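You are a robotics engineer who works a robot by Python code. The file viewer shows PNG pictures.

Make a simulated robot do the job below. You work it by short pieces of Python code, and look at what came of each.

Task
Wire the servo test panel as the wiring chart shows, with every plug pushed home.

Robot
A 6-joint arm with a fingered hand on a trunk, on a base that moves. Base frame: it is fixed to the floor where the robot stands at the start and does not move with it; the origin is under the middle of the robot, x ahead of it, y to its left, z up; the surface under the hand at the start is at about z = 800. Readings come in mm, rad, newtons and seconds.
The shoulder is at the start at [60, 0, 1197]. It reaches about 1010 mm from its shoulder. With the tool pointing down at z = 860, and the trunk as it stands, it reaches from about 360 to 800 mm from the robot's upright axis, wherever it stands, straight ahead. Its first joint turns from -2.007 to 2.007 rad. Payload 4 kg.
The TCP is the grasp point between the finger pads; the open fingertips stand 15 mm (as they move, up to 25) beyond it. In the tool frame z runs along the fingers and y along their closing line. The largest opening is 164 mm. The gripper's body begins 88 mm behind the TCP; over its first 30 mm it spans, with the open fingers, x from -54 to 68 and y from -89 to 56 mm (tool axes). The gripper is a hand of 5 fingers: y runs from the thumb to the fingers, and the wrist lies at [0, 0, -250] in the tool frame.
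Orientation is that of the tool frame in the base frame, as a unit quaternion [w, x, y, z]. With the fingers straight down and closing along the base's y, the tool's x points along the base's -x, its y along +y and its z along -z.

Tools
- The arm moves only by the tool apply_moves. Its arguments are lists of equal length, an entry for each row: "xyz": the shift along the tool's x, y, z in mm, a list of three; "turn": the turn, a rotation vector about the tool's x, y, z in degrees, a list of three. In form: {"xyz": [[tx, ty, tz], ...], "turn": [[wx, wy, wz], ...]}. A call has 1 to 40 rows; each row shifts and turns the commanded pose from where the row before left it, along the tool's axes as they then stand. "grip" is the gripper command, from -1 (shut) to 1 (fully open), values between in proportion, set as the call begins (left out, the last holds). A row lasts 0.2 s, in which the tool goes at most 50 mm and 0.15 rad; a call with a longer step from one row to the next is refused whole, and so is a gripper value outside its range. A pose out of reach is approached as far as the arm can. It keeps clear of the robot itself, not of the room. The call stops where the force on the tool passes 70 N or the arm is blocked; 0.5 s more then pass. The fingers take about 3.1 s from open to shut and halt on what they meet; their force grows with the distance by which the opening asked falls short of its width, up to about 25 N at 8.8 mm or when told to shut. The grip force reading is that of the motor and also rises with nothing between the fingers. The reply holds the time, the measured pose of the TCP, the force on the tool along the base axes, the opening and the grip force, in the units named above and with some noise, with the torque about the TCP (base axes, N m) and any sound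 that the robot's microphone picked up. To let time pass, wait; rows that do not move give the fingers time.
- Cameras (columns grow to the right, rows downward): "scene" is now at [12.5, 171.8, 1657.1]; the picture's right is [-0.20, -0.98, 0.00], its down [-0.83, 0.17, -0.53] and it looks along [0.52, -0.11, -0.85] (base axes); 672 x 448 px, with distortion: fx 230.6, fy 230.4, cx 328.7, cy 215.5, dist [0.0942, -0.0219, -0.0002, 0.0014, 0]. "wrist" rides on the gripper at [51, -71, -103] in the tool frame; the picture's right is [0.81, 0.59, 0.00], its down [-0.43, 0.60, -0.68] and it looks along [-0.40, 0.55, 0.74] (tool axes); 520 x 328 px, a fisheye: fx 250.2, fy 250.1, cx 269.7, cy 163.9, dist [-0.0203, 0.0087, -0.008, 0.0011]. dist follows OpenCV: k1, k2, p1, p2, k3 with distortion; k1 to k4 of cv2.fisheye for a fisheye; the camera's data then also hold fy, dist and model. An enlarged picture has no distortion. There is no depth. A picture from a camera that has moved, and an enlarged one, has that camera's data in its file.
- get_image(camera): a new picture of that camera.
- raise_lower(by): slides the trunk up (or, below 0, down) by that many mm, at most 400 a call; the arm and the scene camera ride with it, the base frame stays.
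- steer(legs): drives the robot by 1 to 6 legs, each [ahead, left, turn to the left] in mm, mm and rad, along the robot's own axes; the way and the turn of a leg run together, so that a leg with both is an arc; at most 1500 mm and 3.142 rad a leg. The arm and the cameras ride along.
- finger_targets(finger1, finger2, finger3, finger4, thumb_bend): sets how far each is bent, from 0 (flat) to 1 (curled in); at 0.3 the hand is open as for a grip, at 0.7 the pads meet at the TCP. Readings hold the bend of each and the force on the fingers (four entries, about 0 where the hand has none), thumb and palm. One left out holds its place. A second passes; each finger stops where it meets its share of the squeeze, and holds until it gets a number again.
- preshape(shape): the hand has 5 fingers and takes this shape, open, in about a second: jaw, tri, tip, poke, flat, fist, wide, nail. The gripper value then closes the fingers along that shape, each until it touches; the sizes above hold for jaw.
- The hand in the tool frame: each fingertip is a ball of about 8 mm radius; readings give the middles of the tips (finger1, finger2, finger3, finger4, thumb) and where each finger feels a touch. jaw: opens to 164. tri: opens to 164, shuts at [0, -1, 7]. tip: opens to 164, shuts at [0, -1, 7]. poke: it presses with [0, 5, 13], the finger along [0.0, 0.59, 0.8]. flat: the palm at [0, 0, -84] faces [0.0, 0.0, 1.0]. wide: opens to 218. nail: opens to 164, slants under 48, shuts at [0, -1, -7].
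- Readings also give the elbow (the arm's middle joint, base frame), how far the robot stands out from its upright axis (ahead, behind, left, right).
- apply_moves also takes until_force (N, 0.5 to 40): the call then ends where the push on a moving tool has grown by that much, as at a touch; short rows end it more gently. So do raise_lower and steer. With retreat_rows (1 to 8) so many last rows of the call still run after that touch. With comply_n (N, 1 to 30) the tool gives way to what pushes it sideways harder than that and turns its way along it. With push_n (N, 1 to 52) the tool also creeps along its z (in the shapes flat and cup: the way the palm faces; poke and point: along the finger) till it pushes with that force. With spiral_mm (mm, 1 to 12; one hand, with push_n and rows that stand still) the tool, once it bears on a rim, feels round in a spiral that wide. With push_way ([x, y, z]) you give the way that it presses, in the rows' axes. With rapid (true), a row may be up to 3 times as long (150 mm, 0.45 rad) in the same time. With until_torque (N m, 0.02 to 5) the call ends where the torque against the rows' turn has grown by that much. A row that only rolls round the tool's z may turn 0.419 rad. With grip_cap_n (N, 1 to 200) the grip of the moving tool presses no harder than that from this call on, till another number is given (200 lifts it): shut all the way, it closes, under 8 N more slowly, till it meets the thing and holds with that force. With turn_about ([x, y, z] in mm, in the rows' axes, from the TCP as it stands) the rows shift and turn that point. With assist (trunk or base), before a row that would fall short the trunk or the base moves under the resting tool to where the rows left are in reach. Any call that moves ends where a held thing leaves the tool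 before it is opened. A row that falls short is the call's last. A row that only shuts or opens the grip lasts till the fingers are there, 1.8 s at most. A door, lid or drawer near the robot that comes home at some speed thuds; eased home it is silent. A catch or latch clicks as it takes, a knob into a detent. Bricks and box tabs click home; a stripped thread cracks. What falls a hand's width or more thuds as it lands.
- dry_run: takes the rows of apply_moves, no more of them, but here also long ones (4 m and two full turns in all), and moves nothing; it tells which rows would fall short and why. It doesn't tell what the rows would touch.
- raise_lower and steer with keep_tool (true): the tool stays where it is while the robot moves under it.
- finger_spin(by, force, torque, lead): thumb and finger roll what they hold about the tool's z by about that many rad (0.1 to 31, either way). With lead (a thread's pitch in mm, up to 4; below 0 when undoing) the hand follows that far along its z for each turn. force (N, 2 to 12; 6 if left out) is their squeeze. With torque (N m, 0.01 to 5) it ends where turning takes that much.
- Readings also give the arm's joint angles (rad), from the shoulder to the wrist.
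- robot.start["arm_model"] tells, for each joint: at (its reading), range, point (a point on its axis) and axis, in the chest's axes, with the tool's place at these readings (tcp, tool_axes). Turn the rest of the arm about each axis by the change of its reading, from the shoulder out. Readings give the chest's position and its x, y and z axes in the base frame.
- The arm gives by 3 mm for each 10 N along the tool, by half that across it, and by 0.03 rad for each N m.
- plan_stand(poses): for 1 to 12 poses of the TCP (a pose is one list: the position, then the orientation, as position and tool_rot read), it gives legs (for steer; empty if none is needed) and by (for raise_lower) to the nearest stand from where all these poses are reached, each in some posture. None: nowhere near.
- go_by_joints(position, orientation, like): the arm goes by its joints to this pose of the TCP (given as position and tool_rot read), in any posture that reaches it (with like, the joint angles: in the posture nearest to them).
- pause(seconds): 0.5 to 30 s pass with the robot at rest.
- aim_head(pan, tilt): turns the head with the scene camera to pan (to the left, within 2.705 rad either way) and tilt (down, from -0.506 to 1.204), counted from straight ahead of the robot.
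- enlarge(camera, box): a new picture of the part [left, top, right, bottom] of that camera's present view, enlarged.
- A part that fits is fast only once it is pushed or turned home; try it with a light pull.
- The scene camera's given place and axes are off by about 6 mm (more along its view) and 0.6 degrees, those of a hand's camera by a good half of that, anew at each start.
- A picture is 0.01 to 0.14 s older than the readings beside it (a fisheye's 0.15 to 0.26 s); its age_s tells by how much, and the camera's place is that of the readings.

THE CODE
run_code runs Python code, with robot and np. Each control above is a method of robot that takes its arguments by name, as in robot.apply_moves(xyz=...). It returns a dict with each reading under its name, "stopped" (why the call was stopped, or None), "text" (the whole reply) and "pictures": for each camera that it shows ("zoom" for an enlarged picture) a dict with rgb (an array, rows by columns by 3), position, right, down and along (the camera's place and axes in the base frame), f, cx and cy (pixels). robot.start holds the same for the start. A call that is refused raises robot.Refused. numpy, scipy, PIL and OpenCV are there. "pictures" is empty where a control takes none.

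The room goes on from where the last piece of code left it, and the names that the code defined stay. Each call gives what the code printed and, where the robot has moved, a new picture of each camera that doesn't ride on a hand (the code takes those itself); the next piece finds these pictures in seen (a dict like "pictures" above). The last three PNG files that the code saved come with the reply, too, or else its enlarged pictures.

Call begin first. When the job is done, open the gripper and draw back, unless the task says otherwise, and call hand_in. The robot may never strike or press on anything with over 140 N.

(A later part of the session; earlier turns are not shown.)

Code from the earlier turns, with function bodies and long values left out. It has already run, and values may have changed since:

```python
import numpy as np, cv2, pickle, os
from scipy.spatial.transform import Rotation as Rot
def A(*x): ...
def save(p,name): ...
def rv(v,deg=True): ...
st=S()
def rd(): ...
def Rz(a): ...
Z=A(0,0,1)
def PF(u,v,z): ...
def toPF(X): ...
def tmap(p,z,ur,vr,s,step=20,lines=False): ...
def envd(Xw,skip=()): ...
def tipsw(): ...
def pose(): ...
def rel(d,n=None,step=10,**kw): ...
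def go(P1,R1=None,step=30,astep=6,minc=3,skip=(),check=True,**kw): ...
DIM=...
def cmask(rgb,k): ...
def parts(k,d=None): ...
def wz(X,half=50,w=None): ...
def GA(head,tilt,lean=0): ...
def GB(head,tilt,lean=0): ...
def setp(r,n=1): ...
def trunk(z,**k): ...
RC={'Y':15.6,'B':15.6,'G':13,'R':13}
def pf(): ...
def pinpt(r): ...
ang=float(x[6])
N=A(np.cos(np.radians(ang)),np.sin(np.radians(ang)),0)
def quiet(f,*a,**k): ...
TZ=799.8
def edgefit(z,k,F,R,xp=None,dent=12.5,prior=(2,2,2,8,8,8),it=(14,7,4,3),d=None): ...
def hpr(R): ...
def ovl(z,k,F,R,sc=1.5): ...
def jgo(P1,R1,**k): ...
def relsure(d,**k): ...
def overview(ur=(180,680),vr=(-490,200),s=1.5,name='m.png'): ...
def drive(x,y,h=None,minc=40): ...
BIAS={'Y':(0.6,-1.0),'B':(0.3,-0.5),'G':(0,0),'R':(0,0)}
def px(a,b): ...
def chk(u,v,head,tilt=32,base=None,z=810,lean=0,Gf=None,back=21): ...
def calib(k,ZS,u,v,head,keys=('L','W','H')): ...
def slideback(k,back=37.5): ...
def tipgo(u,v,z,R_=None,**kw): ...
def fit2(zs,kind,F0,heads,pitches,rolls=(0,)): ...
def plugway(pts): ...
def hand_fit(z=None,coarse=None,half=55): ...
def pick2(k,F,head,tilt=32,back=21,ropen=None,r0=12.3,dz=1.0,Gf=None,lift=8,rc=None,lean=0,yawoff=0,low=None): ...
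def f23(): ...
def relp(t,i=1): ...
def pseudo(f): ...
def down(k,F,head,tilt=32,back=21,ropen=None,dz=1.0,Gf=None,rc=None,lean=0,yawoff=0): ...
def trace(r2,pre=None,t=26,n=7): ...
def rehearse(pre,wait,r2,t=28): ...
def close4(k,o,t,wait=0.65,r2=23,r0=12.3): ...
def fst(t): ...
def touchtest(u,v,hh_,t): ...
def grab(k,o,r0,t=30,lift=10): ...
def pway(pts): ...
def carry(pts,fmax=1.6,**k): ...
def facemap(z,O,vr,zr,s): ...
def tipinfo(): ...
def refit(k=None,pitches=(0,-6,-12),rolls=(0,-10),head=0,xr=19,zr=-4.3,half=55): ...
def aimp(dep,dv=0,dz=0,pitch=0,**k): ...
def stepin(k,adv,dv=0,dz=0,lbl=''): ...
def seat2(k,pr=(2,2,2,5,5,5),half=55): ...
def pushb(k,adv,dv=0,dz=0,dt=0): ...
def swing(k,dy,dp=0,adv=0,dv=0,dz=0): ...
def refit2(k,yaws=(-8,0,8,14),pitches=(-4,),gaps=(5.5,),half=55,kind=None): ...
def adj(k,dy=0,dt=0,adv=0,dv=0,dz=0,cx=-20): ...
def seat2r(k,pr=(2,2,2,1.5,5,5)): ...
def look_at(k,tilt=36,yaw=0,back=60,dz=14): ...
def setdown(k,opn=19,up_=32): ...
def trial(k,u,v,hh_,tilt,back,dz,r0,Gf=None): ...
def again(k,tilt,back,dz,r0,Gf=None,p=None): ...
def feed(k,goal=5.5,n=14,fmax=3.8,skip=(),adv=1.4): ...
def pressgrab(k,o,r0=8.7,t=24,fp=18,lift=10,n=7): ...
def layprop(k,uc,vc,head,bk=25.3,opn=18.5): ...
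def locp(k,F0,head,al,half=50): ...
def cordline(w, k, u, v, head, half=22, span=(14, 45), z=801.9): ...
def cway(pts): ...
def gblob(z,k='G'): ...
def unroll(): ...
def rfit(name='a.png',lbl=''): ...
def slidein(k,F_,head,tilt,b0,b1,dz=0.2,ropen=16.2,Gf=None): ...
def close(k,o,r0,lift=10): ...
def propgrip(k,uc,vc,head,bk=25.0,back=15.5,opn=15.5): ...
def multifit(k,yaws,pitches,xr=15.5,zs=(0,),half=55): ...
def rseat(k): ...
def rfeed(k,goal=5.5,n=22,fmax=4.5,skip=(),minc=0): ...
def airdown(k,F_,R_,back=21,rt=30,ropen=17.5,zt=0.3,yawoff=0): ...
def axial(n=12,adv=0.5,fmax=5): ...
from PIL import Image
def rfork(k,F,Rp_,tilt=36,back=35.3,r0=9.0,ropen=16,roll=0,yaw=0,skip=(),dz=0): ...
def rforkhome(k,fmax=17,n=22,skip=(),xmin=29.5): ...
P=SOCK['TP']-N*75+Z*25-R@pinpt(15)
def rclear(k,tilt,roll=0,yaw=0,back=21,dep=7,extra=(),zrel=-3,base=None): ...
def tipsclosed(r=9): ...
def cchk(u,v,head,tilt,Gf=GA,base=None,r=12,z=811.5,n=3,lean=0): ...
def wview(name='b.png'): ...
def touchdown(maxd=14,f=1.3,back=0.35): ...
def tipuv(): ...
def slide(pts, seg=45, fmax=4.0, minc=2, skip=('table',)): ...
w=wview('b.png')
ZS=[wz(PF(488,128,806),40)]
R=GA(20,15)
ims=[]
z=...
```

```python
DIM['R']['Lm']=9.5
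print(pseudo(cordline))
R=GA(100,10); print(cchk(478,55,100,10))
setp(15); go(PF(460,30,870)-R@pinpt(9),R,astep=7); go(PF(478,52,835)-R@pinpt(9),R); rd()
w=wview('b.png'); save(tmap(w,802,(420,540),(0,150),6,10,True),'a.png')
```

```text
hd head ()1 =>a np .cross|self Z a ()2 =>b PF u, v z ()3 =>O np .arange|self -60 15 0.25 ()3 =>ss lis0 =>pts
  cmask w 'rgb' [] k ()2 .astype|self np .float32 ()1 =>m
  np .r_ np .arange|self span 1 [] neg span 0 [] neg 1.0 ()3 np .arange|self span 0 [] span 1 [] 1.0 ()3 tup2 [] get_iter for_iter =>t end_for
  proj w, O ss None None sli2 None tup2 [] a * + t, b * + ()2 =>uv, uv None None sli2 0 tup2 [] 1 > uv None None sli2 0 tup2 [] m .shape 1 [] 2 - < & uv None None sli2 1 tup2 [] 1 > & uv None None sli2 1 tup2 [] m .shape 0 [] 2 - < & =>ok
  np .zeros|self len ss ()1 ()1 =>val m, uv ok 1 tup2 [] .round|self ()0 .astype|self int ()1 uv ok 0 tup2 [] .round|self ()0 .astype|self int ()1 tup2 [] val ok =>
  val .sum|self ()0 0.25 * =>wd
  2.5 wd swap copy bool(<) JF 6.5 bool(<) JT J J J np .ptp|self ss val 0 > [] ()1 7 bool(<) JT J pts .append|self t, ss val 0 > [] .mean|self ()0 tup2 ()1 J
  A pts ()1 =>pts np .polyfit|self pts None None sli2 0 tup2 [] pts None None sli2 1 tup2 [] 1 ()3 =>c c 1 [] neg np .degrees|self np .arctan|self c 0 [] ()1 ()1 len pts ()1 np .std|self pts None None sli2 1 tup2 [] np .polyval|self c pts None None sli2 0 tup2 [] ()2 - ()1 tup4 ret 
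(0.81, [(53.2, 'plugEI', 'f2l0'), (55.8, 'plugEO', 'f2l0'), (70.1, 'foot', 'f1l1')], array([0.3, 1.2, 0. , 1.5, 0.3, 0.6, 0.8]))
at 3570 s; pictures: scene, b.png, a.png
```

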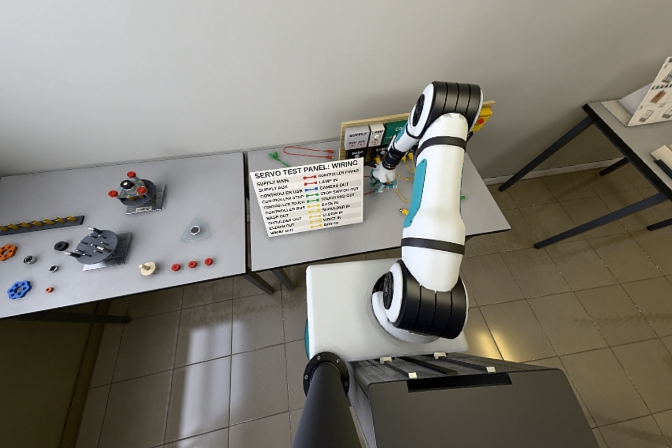

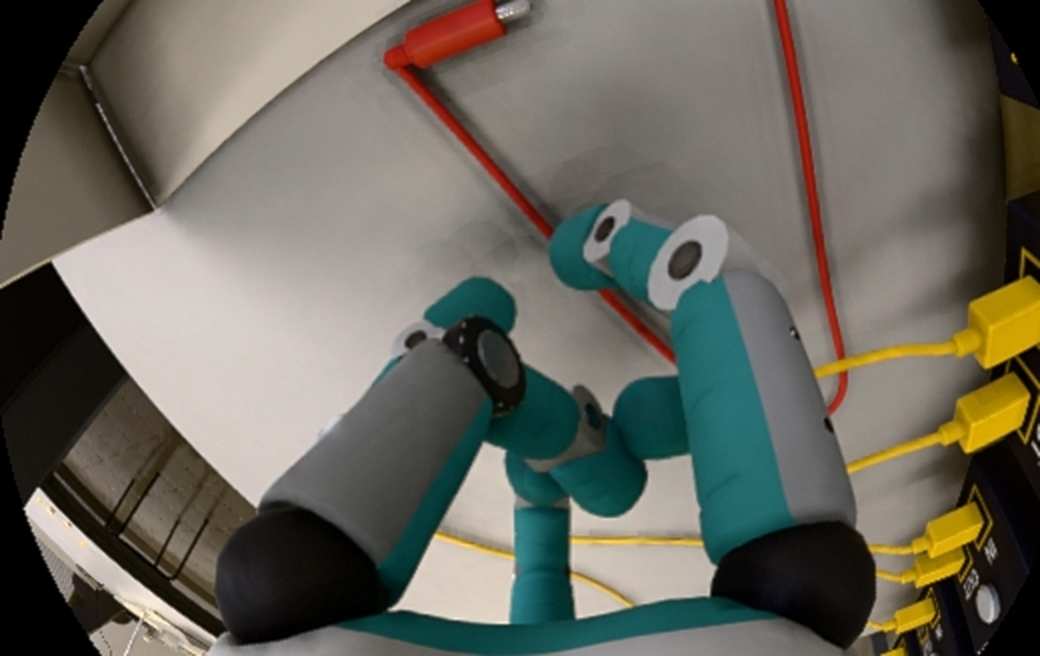

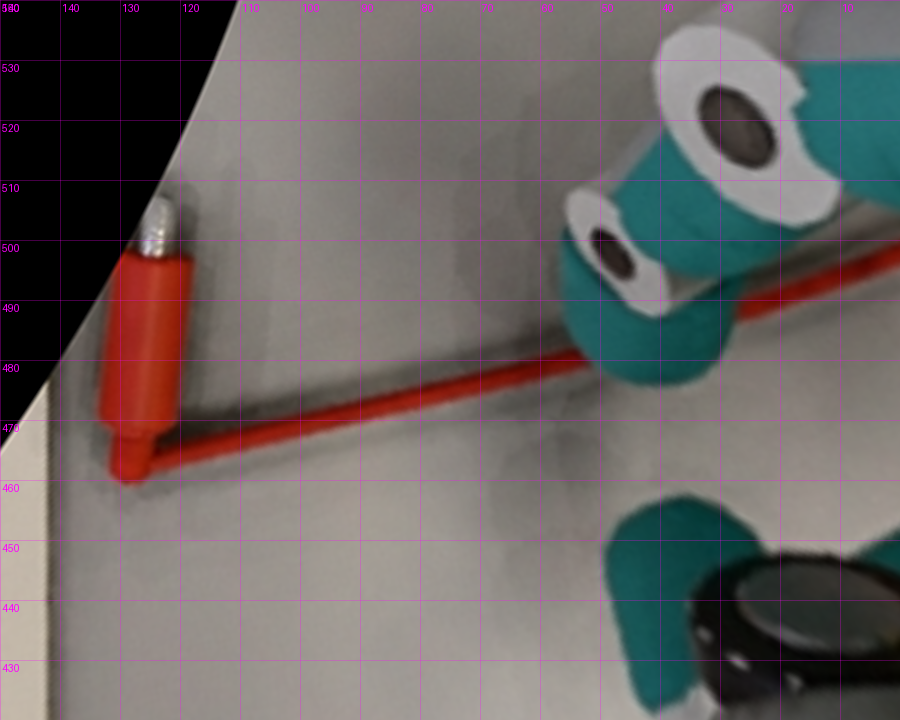

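```python
R=GA(103,10); go(PF(476,70,818)-R@pinpt(9),R,step=6,skip=('table',)); setp(12.5)
print(touchdown(12,2.0,0.0))
setp(6.0); rd(); print(st.r['finger forces'],st.r['fingertips'][0],st.r['fingertips'][3],st.r['touch'],st.r['mean force'])
print(touchdown(3,1.0,0.0)); print(st.r['finger forces'],st.r['touch'],st.r['mean force'])
P,R=pose(); z=wz(P+R@pinpt(9),55); Image.fromarray(z['rgb']).save('a.png')
```

```text
[np.float64(8.7), np.float64(10.2)]
Traceback (most recent call last):
  File "code368", line 3, in <module>
    setp(6.0); rd(); print(st.r['finger forces'],st.r['fingertips'][0],st.r['fingertips'][3],st.r['touch'],st.r['mean force'])
                                                                                             ~~~~^^^^^^^^^
KeyError: 'touch'
at 3579 s; pictures: scene
```

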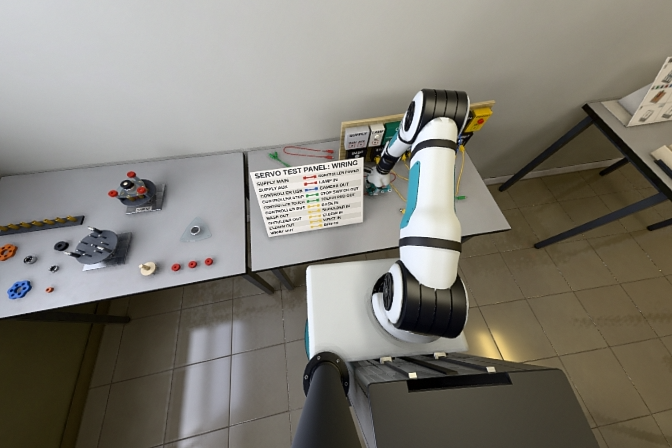

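```python
print(st.r['finger forces'],st.r['fingertips'][0],st.r['fingertips'][3],st.r.get('touch'),st.r['mean force'])
print(touchdown(3,1.5,0.0)); print(st.r['finger forces'],st.r.get('touch'),st.r['mean force'])
P,R=pose(); z=wz(P+R@pinpt(9),55); Image.fromarray(z['rgb']).save('a.png')
```

```text
[0.0, 0.0, 0.0, 0.0, 0.0, 0.0] [7.2, -2.0, 5.9] [-7.1, -1.5, 6.1] None [-0.33, 0.09, 0.23]
[np.float64(9.9), np.float64(9.7)]
[0.0, 0.0, 0.0, 0.0, 0.0, 0.1] None [-0.3, 0.27, -0.12]
at 3580 s; pictures: scene, a.png
```

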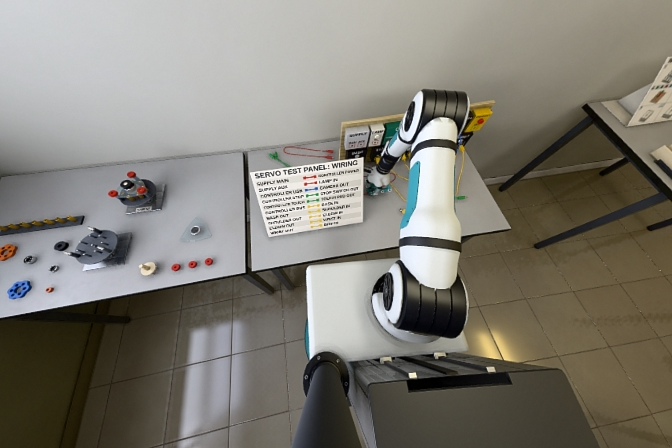

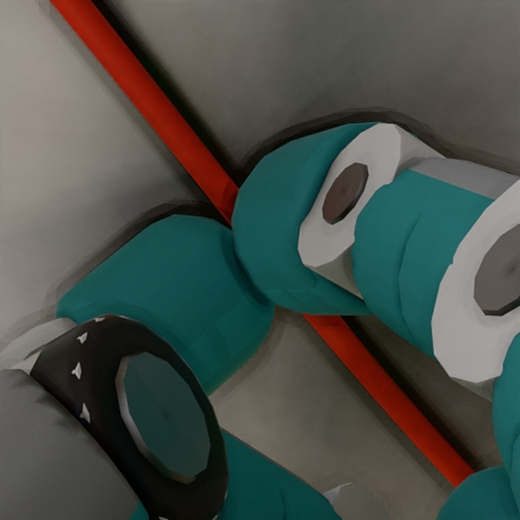

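```python
def pressto(f=2.0,n=8,d=0.6):
    for i in range(n):
        fz=st.r['mean force'][2]
        if fz>f*0.8: break
        relsure(-Z*d,n=1,filt=0); rd()
    print('press',i,[round(toPF(t)[2]-TZ,1) for t in tipsw()[0:4:3]],st.r['mean force'],pf(),st.r.get('touch'))
pressto(2.5)
a=tipuv(); quiet(rel,PF(-10,-40,0),step=4,filt=0); rd(); print(tipuv(),st.r['mean force'],pf())
wview()
```

```text
press 4 [np.float64(7.0), np.float64(7.7)] [0.35, 0.39, 4.42] (0.1, 0.0) None
[466.25  30.1  806.41] [1.06, 0.53, 4.23] (6.9, 0.0)
at 3588 s; pictures: scene, b.png
```

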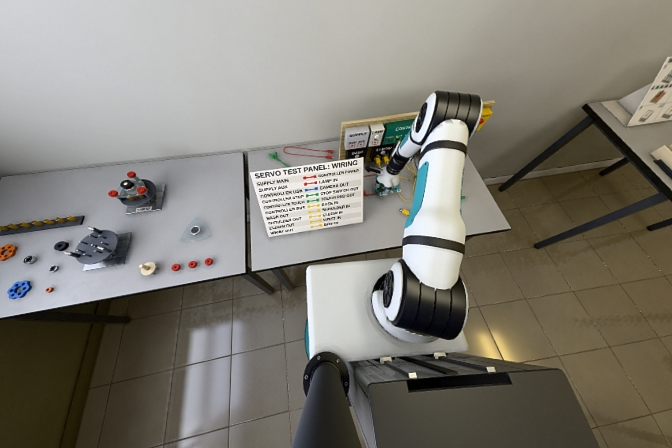

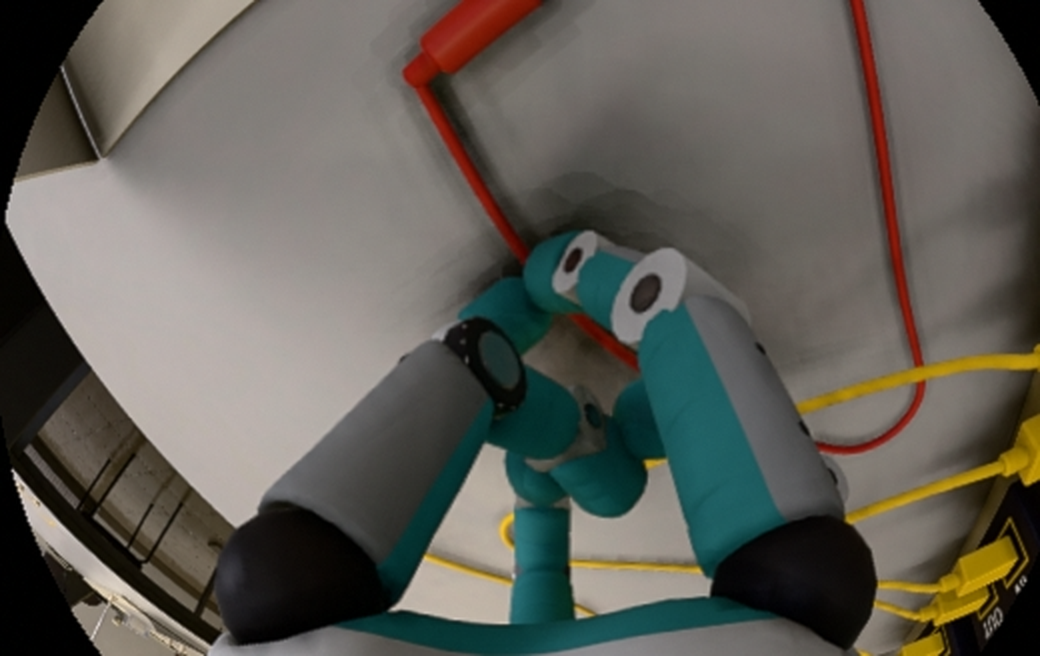

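```python
def pdrag(u,v,seg=35,flo=2.0,fhi=5.0,R1=None):
    a=tipuv(); d=A(u-a[0],v-a[1]); P0,R0=pose(); R1=R0 if R1 is None else R1; w_=Rot.from_matrix(R0.T@R1).as_rotvec()
    n=max(1,int(np.ceil(max(np.linalg.norm(d)/seg,np.degrees(np.linalg.norm(w_))/12)))); log=[]
    for i in range(1,n+1):
        Ri=R0@rv(w_*i/n,False); Pi=PF(a[0]+d[0]*i/n,a[1]+d[1]*i/n,tipuv()[2])-Ri@pinpt(9)
        r=quiet(go,Pi,Ri,step=6,astep=2,minc=2,skip=('table','foot'),filt=0); rd(); f=toPF(st.r['mean force'])
        log.append('%s%s'%(np.round(f,1),pf()))
        if np.hypot(f[0],f[1])>6: print('side force'); break
        if f[2]>fhi: relsure(Z*min(0.8,0.12*(f[2]-fhi+1.5)),n=1,filt=0)
        elif f[2]<flo: relsure(-Z*min(0.8,0.25*(flo-f[2]+1)),n=1,filt=0)
    print(np.round(tipuv(),1),' '.join(log))
pdrag(400,35); wview('a.png'); pdrag(310,45); wview()
```

```text
[400.   35.  806.4] [ 0.4 -0.4  4.4](4.8, 0.1) [ 0.7 -0.7  4.4](0.1, 4.7)
[310.   45.  808.8] [ 0.2 -0.1  0.5](0.0, 0.0) [ 2.2 -0.2  6. ](0.0, 0.0) [ 2.  -0.4  6.2](0.0, 0.0)
at 3604 s; pictures: scene, a.png, b.png
```

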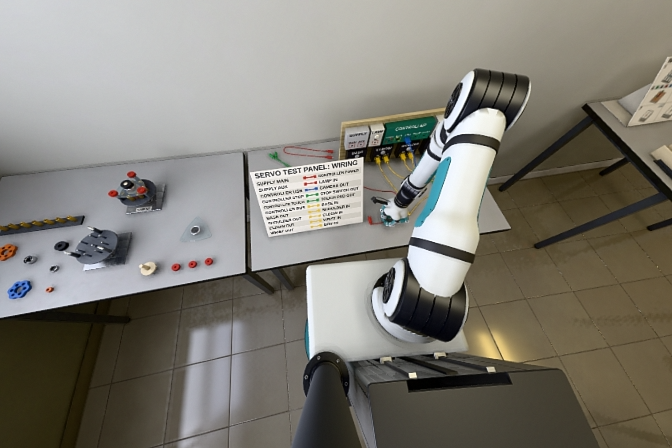

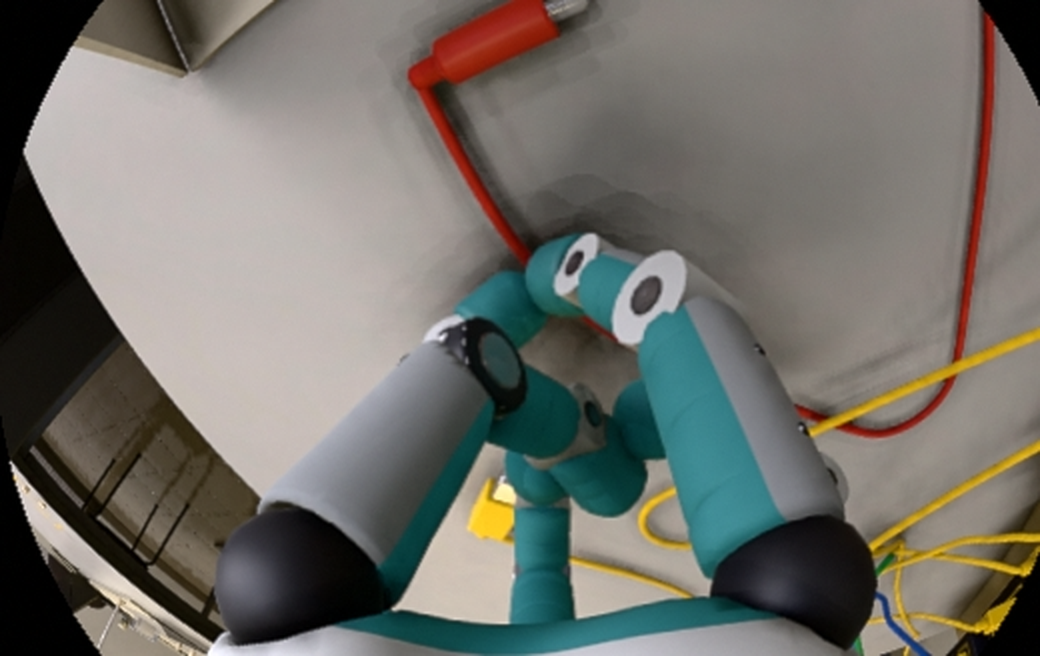

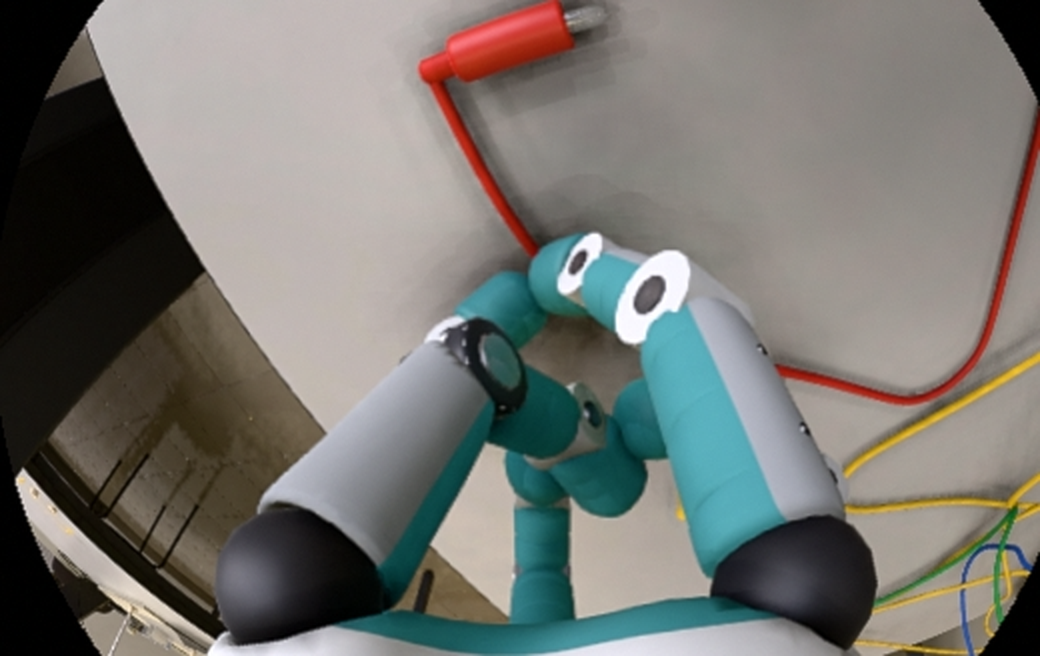

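```python
print([cchk(u,v,103,10,n=1) for u,v in ((240,70),(240,200),(240,330),(240,450))])
print([cchk(u,v,103,10,n=1,base=(-220,190,1300)) for u,v in ((310,45),(240,70),(240,200),(240,330),(240,450))])
overview(ur=(180,680),vr=(-200,400),s=1.6)
```

```text
[(0.38, [(71.2, 'chart', 'f1l0')], array([ 0.4,  1. ,  0. ,  2.2,  0.9,  0.2, -0.1])), (0.27, [(35.8, 'chart', 'f2l0')], array([ 0.1,  1. ,  0. ,  2.3,  1.9,  0.2, -0.7])), (0.29, [(35.8, 'chart', 'f2l0')], array([-0.4,  1. ,  0. ,  2.3,  2.1,  0.2, -0.5])), (0.42, [(35.8, 'chart', 'f2l0')], array([-0.7,  1. ,  0. ,  2.1,  1.8,  0.2,  0.2]))]
[(0.86, [(39.3, 'chart', 'cam')], array([0.3, 1.1, 0. , 1.7, 0.3, 0.5, 0.6])), (0.62, [(71.2, 'chart', 'f1l0')], array([0.4, 1. , 0. , 1.9, 0.4, 0.3, 0.5])), (0.51, [(35.8, 'chart', 'f2l0')], array([0. , 1. , 0. , 2.1, 0.8, 0.2, 0.4])), (0.52, [(35.8, 'chart', 'f2l0')], array([-0.3,  1. ,  0. ,  2. ,  1. ,  0.2,  0.6])), (0.64, [(35.8, 'chart', 'f2l0')], array([-0.6,  1. ,  0. ,  1.9,  0.8,  0.2,  1. ]))]
at 3608 s; pictures: m.png
```

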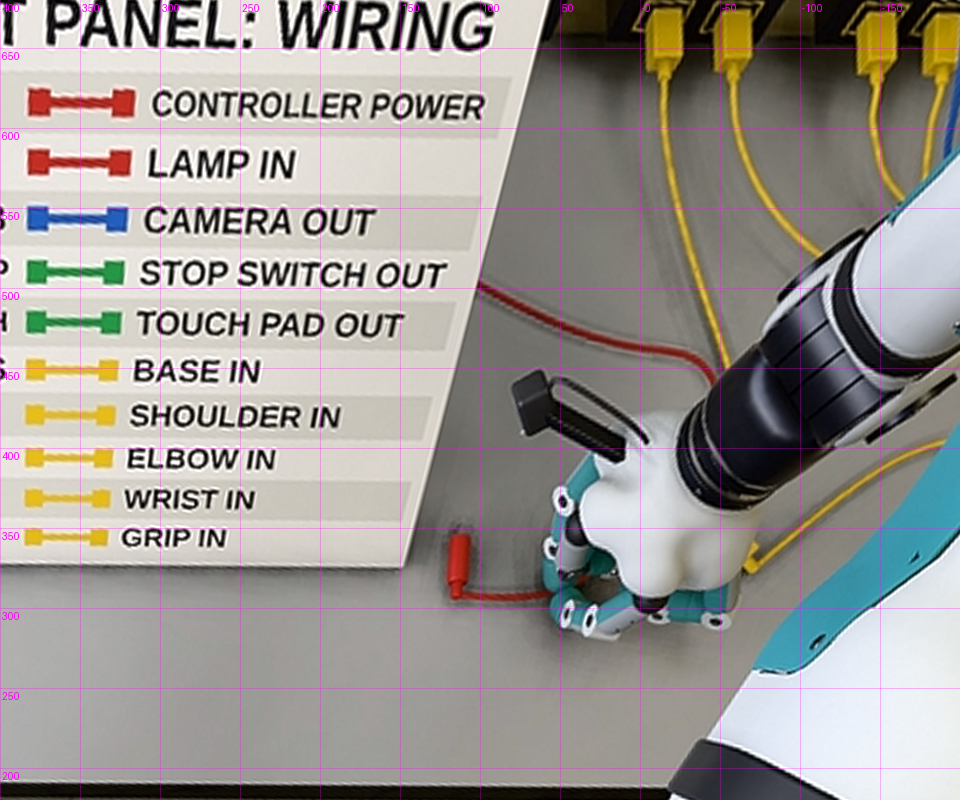

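```python
print([cchk(u,v,100,20,n=1) for u,v in ((240,70),(240,200),(240,330),(240,450))])
pdrag(235,45,R1=GA(100,20)); wview('a.png'); pdrag(235,200); wview()
```

```text
[(0.47, [(76.5, 'chart', 'f1l0')], array([0.5, 1. , 0. , 2.1, 0.7, 0.4, 0.1])), (0.32, [(31.6, 'chart', 'f2l0')], array([ 0.2,  1. ,  0. ,  2.2,  1.4,  0.3, -0.3])), (0.3, [(31.3, 'chart', 'f2l0')], array([-0.2,  1. ,  0. ,  2.3,  1.9,  0.4, -0.3])), (0.4, [(31.3, 'chart', 'f2l0')], array([-0.6,  1. ,  0. ,  2.2,  2. ,  0.4, -0.1]))]
[235.   45.  809.2] [1.8 0.2 5.1](0.0, 0.0) [ 1.6 -0.1  4.8](0.1, 0.0) [ 2.  -0.   5.6](0.0, 0.1)
[235.  200.  809.1] [-0.5 -1.9  6.4](0.0, 7.5) [-0.5 -1.   4.1](0.0, 0.0) [-0.3 -0.6  1.2](0.1, 0.0) [ 0.2 -0.3  2. ](0.0, 0.1) [-0.3 -0.7  2.7](0.0, 0.0)
at 3629 s; pictures: scene, a.png, b.png
```

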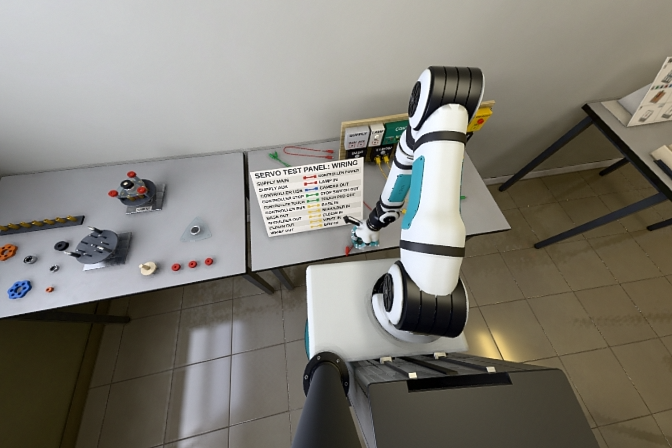

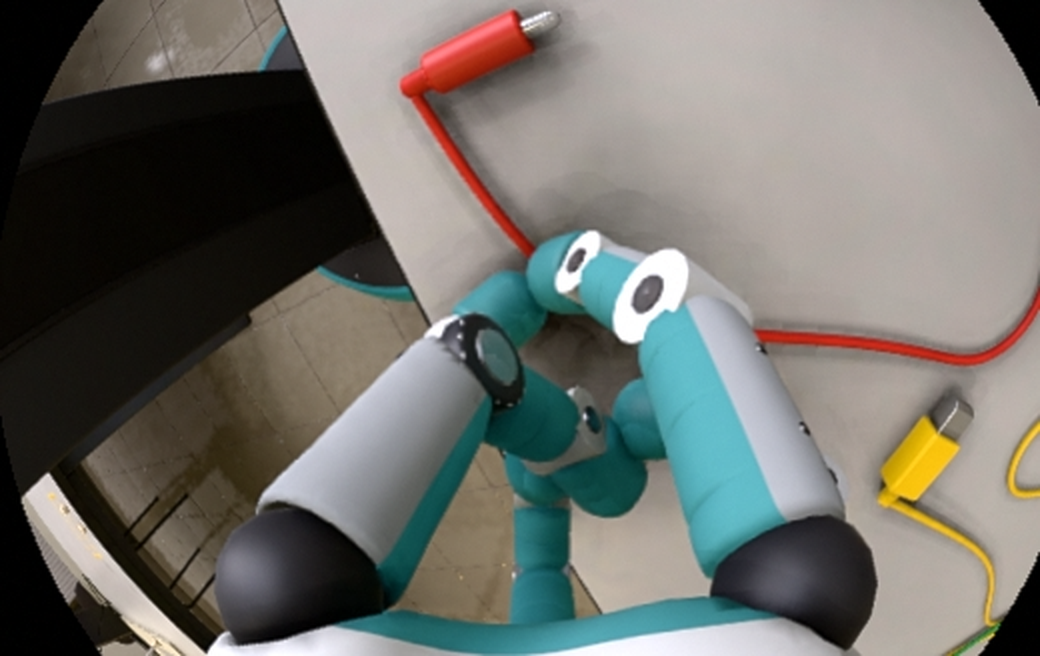

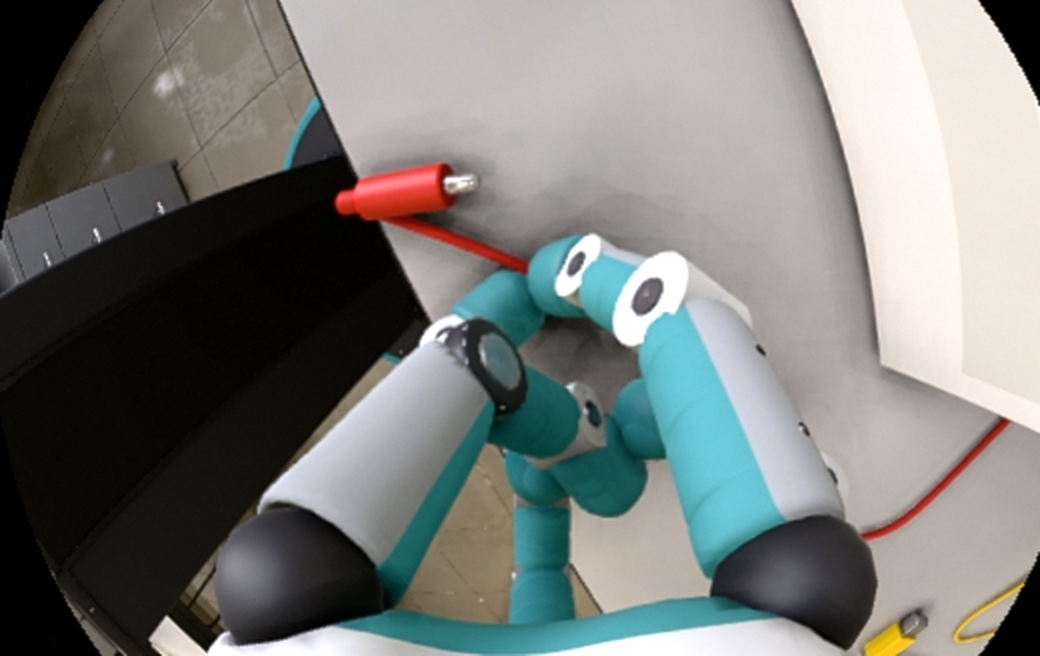

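```python
for hh_ in (100,80,60,40,20):
    print(hh_,[ (lambda o:None if o is None else (o[0],o[1][0],o[2][5]))(cchk(u,v,hh_,20,n=1,r=8)) for u,v in ((255,190),(275,190),(275,300),(275,400))])
overview(ur=(150,600),vr=(-150,400),s=1.7)
```

```text
100 [(0.37, (22.2, 'chart', 'f2l0'), np.float64(0.3)), (0.42, (7.3, 'chart', 'f2l1'), np.float64(0.3)), (0.38, (1.0, 'chart', 'f2l0'), np.float64(0.3)), (0.43, (1.0, 'chart', 'f2l0'), np.float64(0.3))]
80 [(0.29, (38.2, 'chart', 'f1l0'), np.float64(0.4)), (0.34, (20.9, 'chart', 'f1l0'), np.float64(0.3)), (0.3, (20.9, 'chart', 'f1l0'), np.float64(0.4)), (0.35, (20.9, 'chart', 'f1l0'), np.float64(0.4))]
60 [(0.22, (43.4, 'chart', 'f1l0'), np.float64(0.4)), (0.26, (26.1, 'chart', 'f1l0'), np.float64(0.4)), (0.24, (26.1, 'chart', 'f1l0'), np.float64(0.5)), (0.19, (26.1, 'chart', 'f1l0'), np.float64(0.5))]
40 [(0.16, (48.8, 'chart', 'f1l1'), np.float64(0.6)), (0.2, (30.8, 'chart', 'f1l1'), np.float64(0.5)), (0.04, (30.8, 'chart', 'f1l1'), np.float64(0.6)), (-0.15, (30.8, 'chart', 'f1l1'), np.float64(0.5))]
20 [(-0.0, (55.3, 'chart', 'f1l1'), np.float64(0.7)), (0.01, (36.9, 'chart', 'f1l1'), np.float64(0.6)), (-0.25, (36.9, 'chart', 'f1l1'), np.float64(0.6)), (-0.09, (36.9, 'chart', 'f1l1'), np.float64(0.5))]
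at 3629 s; pictures: m.png
```

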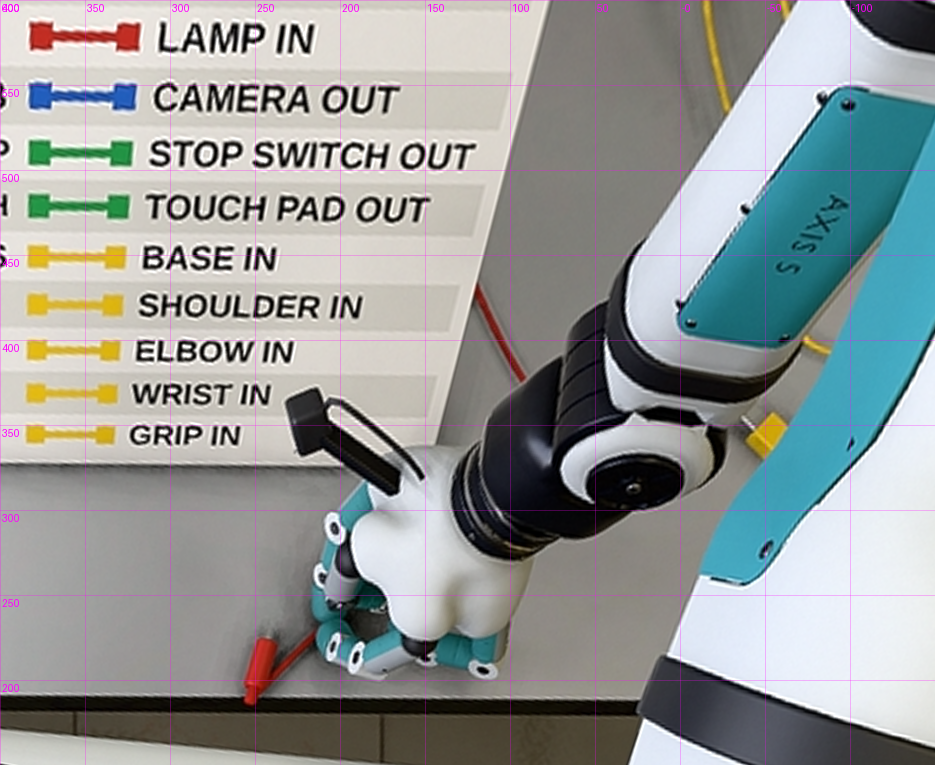

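```python
pressto(3.0)
pdrag(272,200,R1=GA(78,20),seg=20); wview('a.png'); pdrag(273,330); wview()
```

```text
press 0 [np.float64(9.9), np.float64(9.8)] [-0.23, -0.69, 2.66] (0.0, 0.0) None
[272.  200.  808.8] [-0.9 -0.1  2.9](0.0, 0.0) [-0.8 -0.   1.7](0.0, 0.1)
[273.  330.  808.1] [ 0.2 -0.3  1.6](0.0, 3.4) [-1.4 -0.4  4. ](0.0, 4.0) [ 0.5 -0.4  1.7](0.0, 2.9) [ 0.5 -1.3  4.1](0.0, 4.3)
at 3644 s; pictures: scene, a.png, b.png
```

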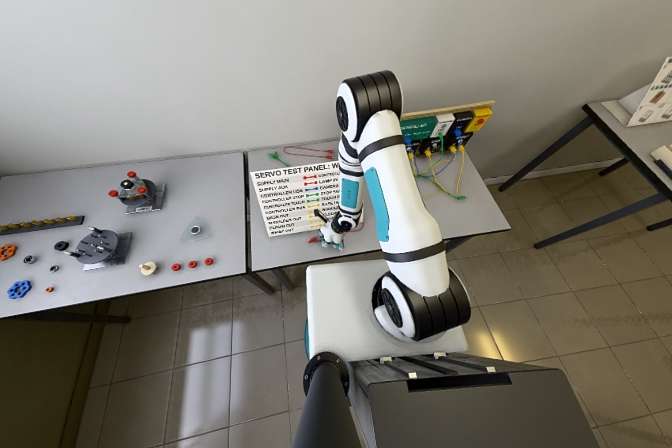

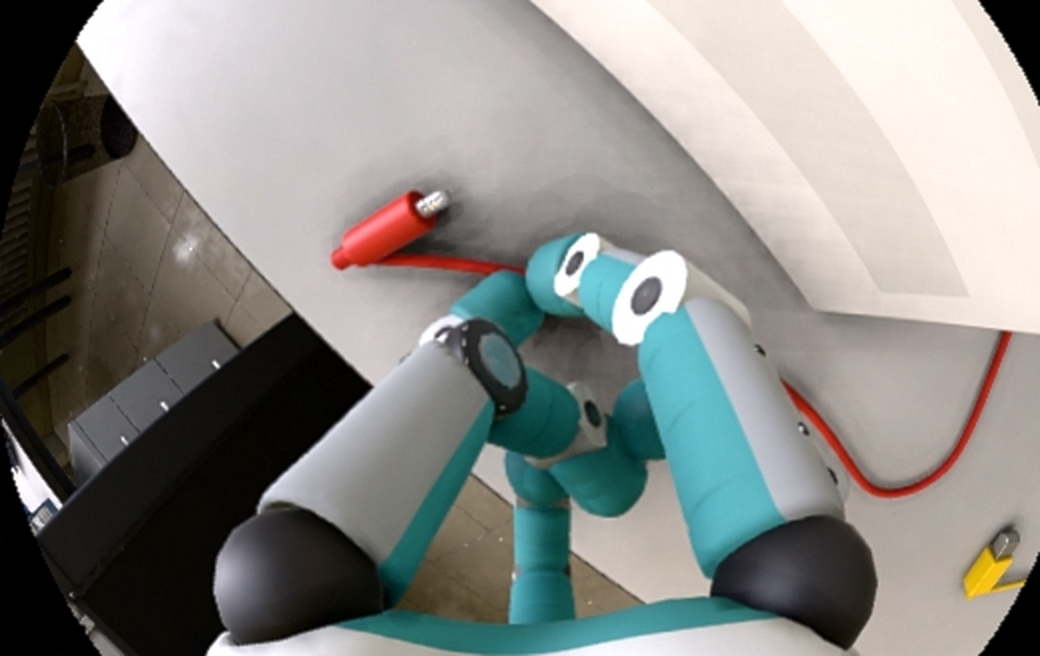

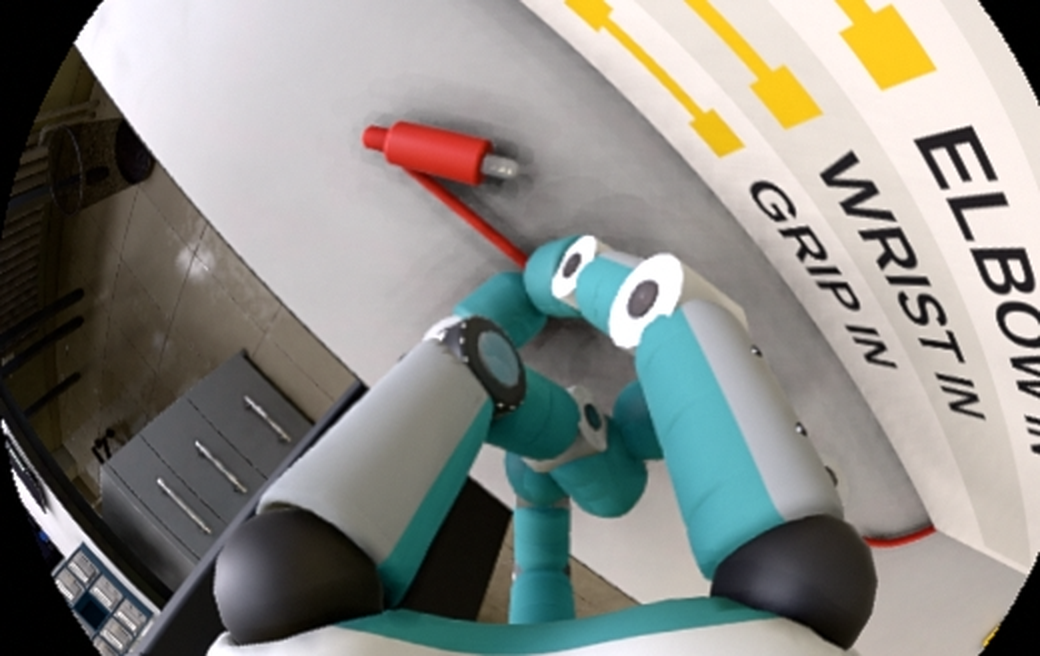

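```python
pdrag(272,450,R1=GA(84,20)); wview('a.png')
relsure(Z*4,n=2,filt=0); setp(15); rel(Z*60-N*15,step=15)
jgo(PF(330,-150,1050),GA(20,20)); overview(ur=(170,680),vr=(-150,620),s=1.4)
```

```text
[271.9 439.6 808.7] [ 0.4 -0.1  0.8](0.1, 2.1) [ 1.1 -0.8  3. ](5.6, 0.0) [-0.1 -1.   2. ](2.6, 2.7) [-0.1  0.2  1.3](2.3, 3.4)
at 3664 s; pictures: scene, a.png, m.png
```

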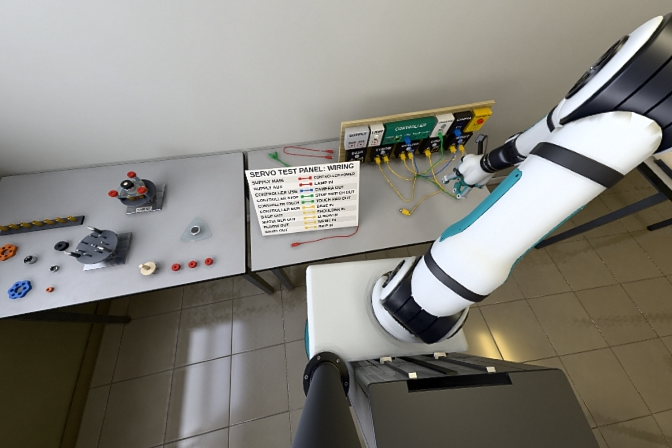

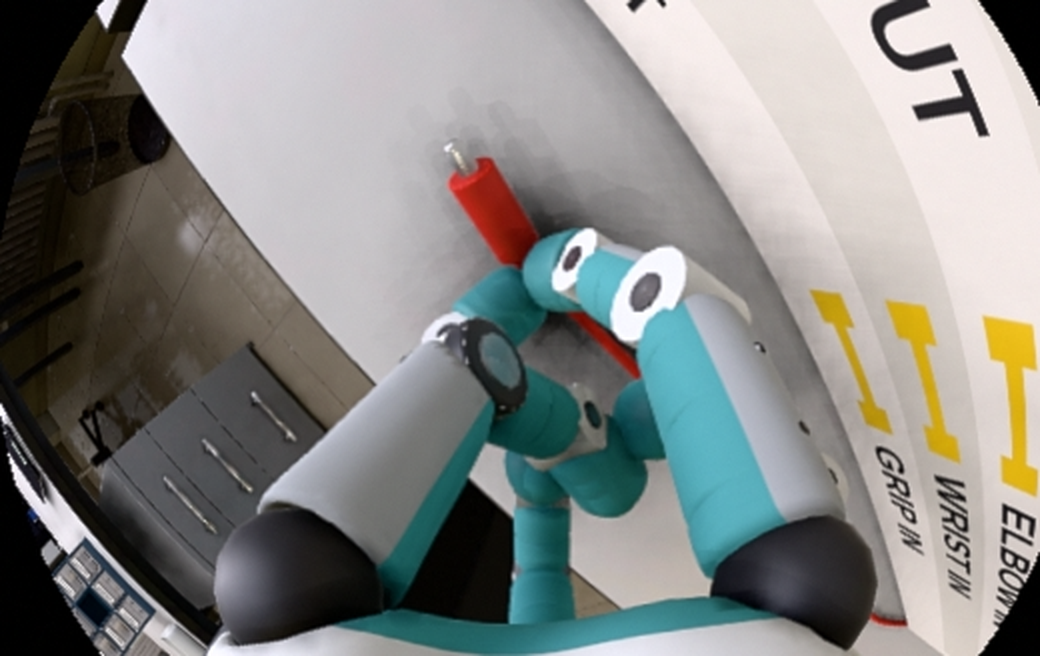

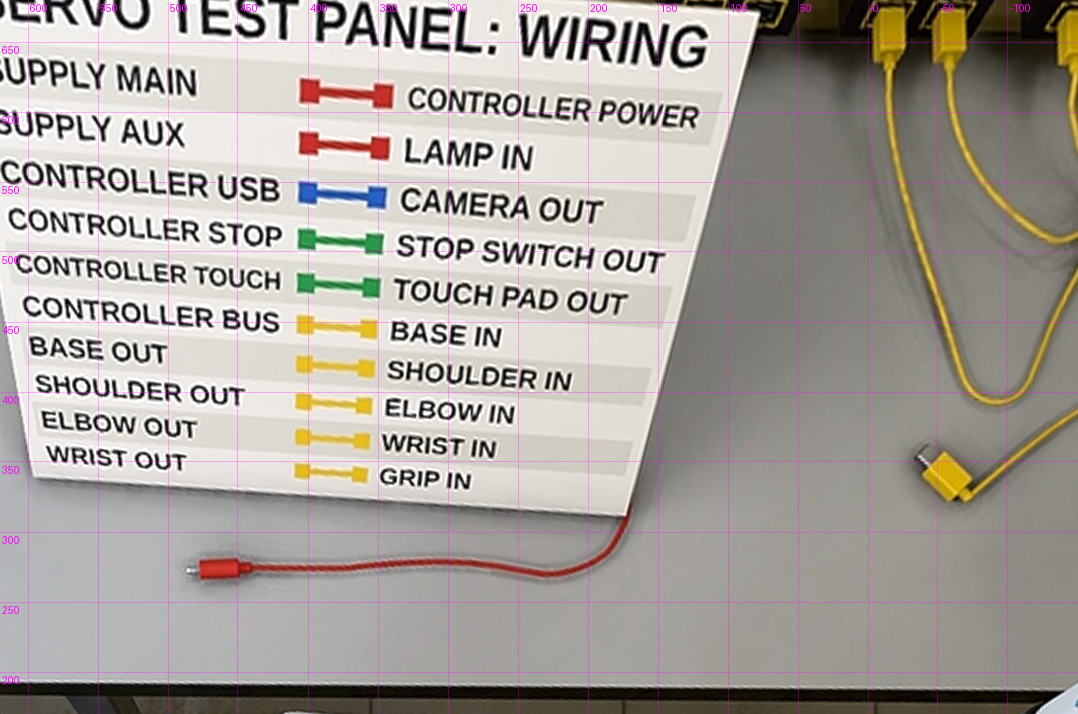

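```python
envd0=envd
CH=dict(piv=PF(327,138,0),d=PF(-15,23,0),a=-3.5)
def envd(Xw,skip=()):
    D=envd0(Xw,skip)
    if 'chart' in D or 'foot' in D:
        X2=(A(Xw)-CH['piv']-CH['d'])@Rz(CH['a'])+CH['piv']
        D2=envd0(X2,())
        for k_ in ('chart','foot'):
            if k_ in D: D[k_]=D2[k_]
    return D
print(PF(327,138,0),toPF(CH['piv']), envd(A([PF(312,161,802),PF(338,586,802)]))['chart'])
R=GA(60,20); jgo(PF(330,40,900)-R@pinpt(9),R); rd()
w=wview('b.png'); save(tmap(w,802,(250,560),(40,260),3.0,20,True),'a.png')
```

```text
[311.21 170.66   0.  ] [327. 138.   0.] [ 0.15 -1.36]
at 3667 s; pictures: scene, b.png, a.png
```

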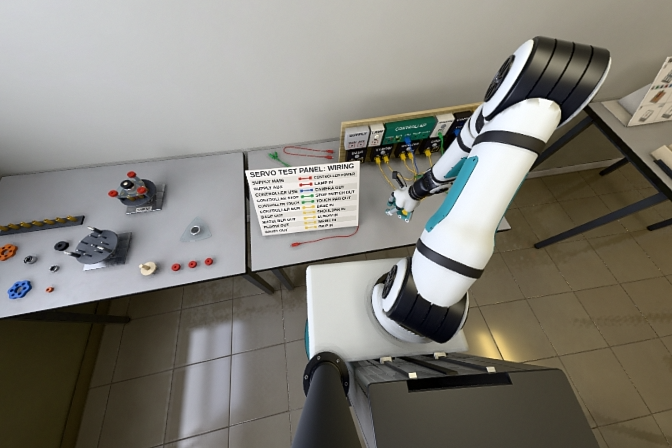

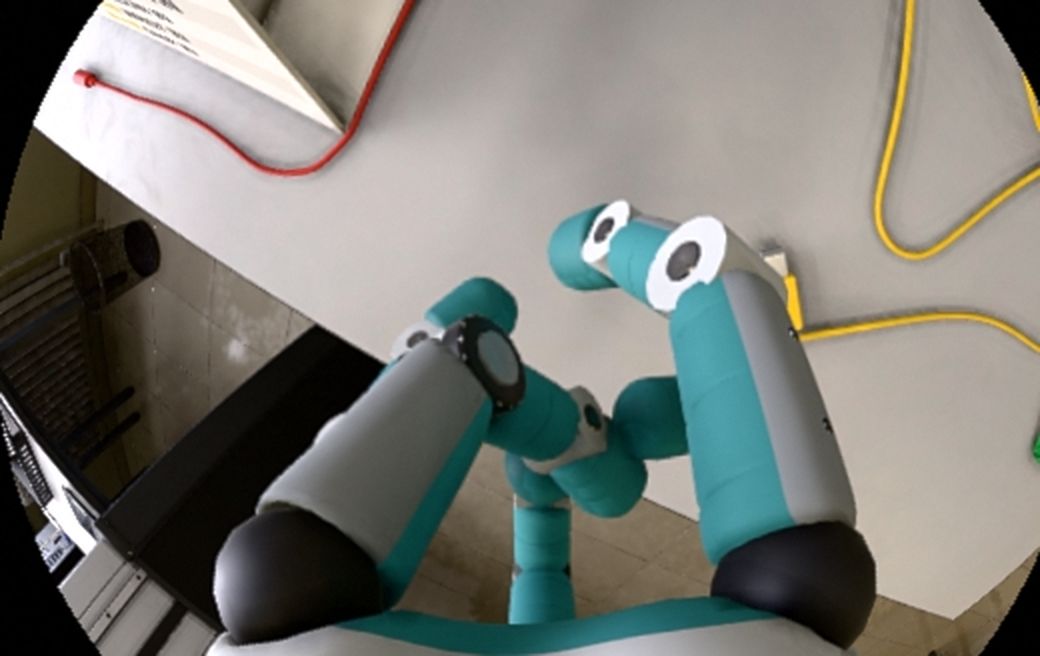

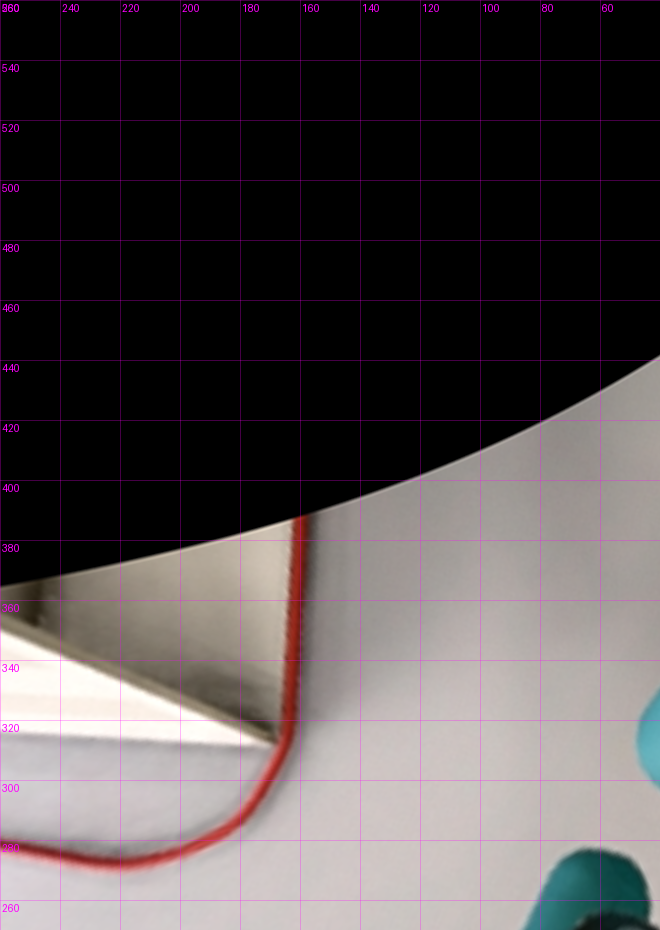

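```python
jgo(PF(330,-100,1100),GA(0,10)); trunk(1455); drive(60,240)
robot.aim_head(pan=0.3,tilt=1.1); rd()
for G_,nm in ((GA,'GA'),(GB,'GB')):
  for hh_ in (-135,-120,45,60):
    print(nm,hh_,[ (lambda o:None if o is None else (o[0],o[1][0],o[2][5]))(cchk(u,v,hh_,5,G_,n=1,r=12)) for u,v in ((690,445),(650,420),(590,330))])
overview(ur=(480,840),vr=(160,660),s=2.2)
```

```text
trunk None [-128.4, 190.1, 1455.8]
drive None [60.7, 244.0, 0.018]
GA -135 [(0.72, (58.8, 'wall', 'f3l0'), np.float64(0.7)), (0.88, (93.7, 'foot', 'f1l0'), np.float64(0.5)), (1.1, (47.6, 'foot', 'f1l1'), np.float64(0.3))]
GA -120 [(0.74, (65.7, 'wall', 'f3l0'), np.float64(0.7)), (0.9, (89.5, 'foot', 'f1l0'), np.float64(0.5)), (1.09, (44.7, 'foot', 'f1l1'), np.float64(0.3))]
GA 45 [(0.37, (50.5, 'wall', 'cam'), np.float64(0.4)), (0.45, (63.6, 'foot', 'f3l0'), np.float64(0.2)), (0.96, (31.5, 'foot', 'f3l1'), np.float64(0.1))]
GA 60 [(0.69, (54.6, 'wall', 'cam'), np.float64(0.4)), (0.78, (69.8, 'foot', 'f3l0'), np.float64(0.3)), (0.97, (34.9, 'foot', 'f3l1'), np.float64(0.1))]
GB -135 [(0.21, (36.3, 'wall', 'cam'), np.float64(0.7)), (0.2, (75.3, 'foot', 'f3l0'), np.float64(0.5)), (0.24, (38.9, 'foot', 'f3l1'), np.float64(0.3))]
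GB -120 [(0.44, (44.6, 'wall', 'cam'), np.float64(0.7)), (0.42, (79.9, 'foot', 'f3l0'), np.float64(0.5)), (0.41, (41.8, 'foot', 'f3l1'), np.float64(0.3))]
GB 45 [(1.03, (64.7, 'wall', 'f3l0'), np.float64(0.4)), (1.16, (88.8, 'foot', 'f1l0'), np.float64(0.3)), (0.97, (43.0, 'chart', 'wrist'), np.float64(0.1))]
GB 60 [(1.0, (69.9, 'wall', 'f3l0'), np.float64(0.4)), (1.14, (85.8, 'foot', 'f1l0'), np.float64(0.3)), (0.98, (42.6, 'foot', 'f1l1'), np.float64(0.1))]
at 3678 s; pictures: scene, m.png
```

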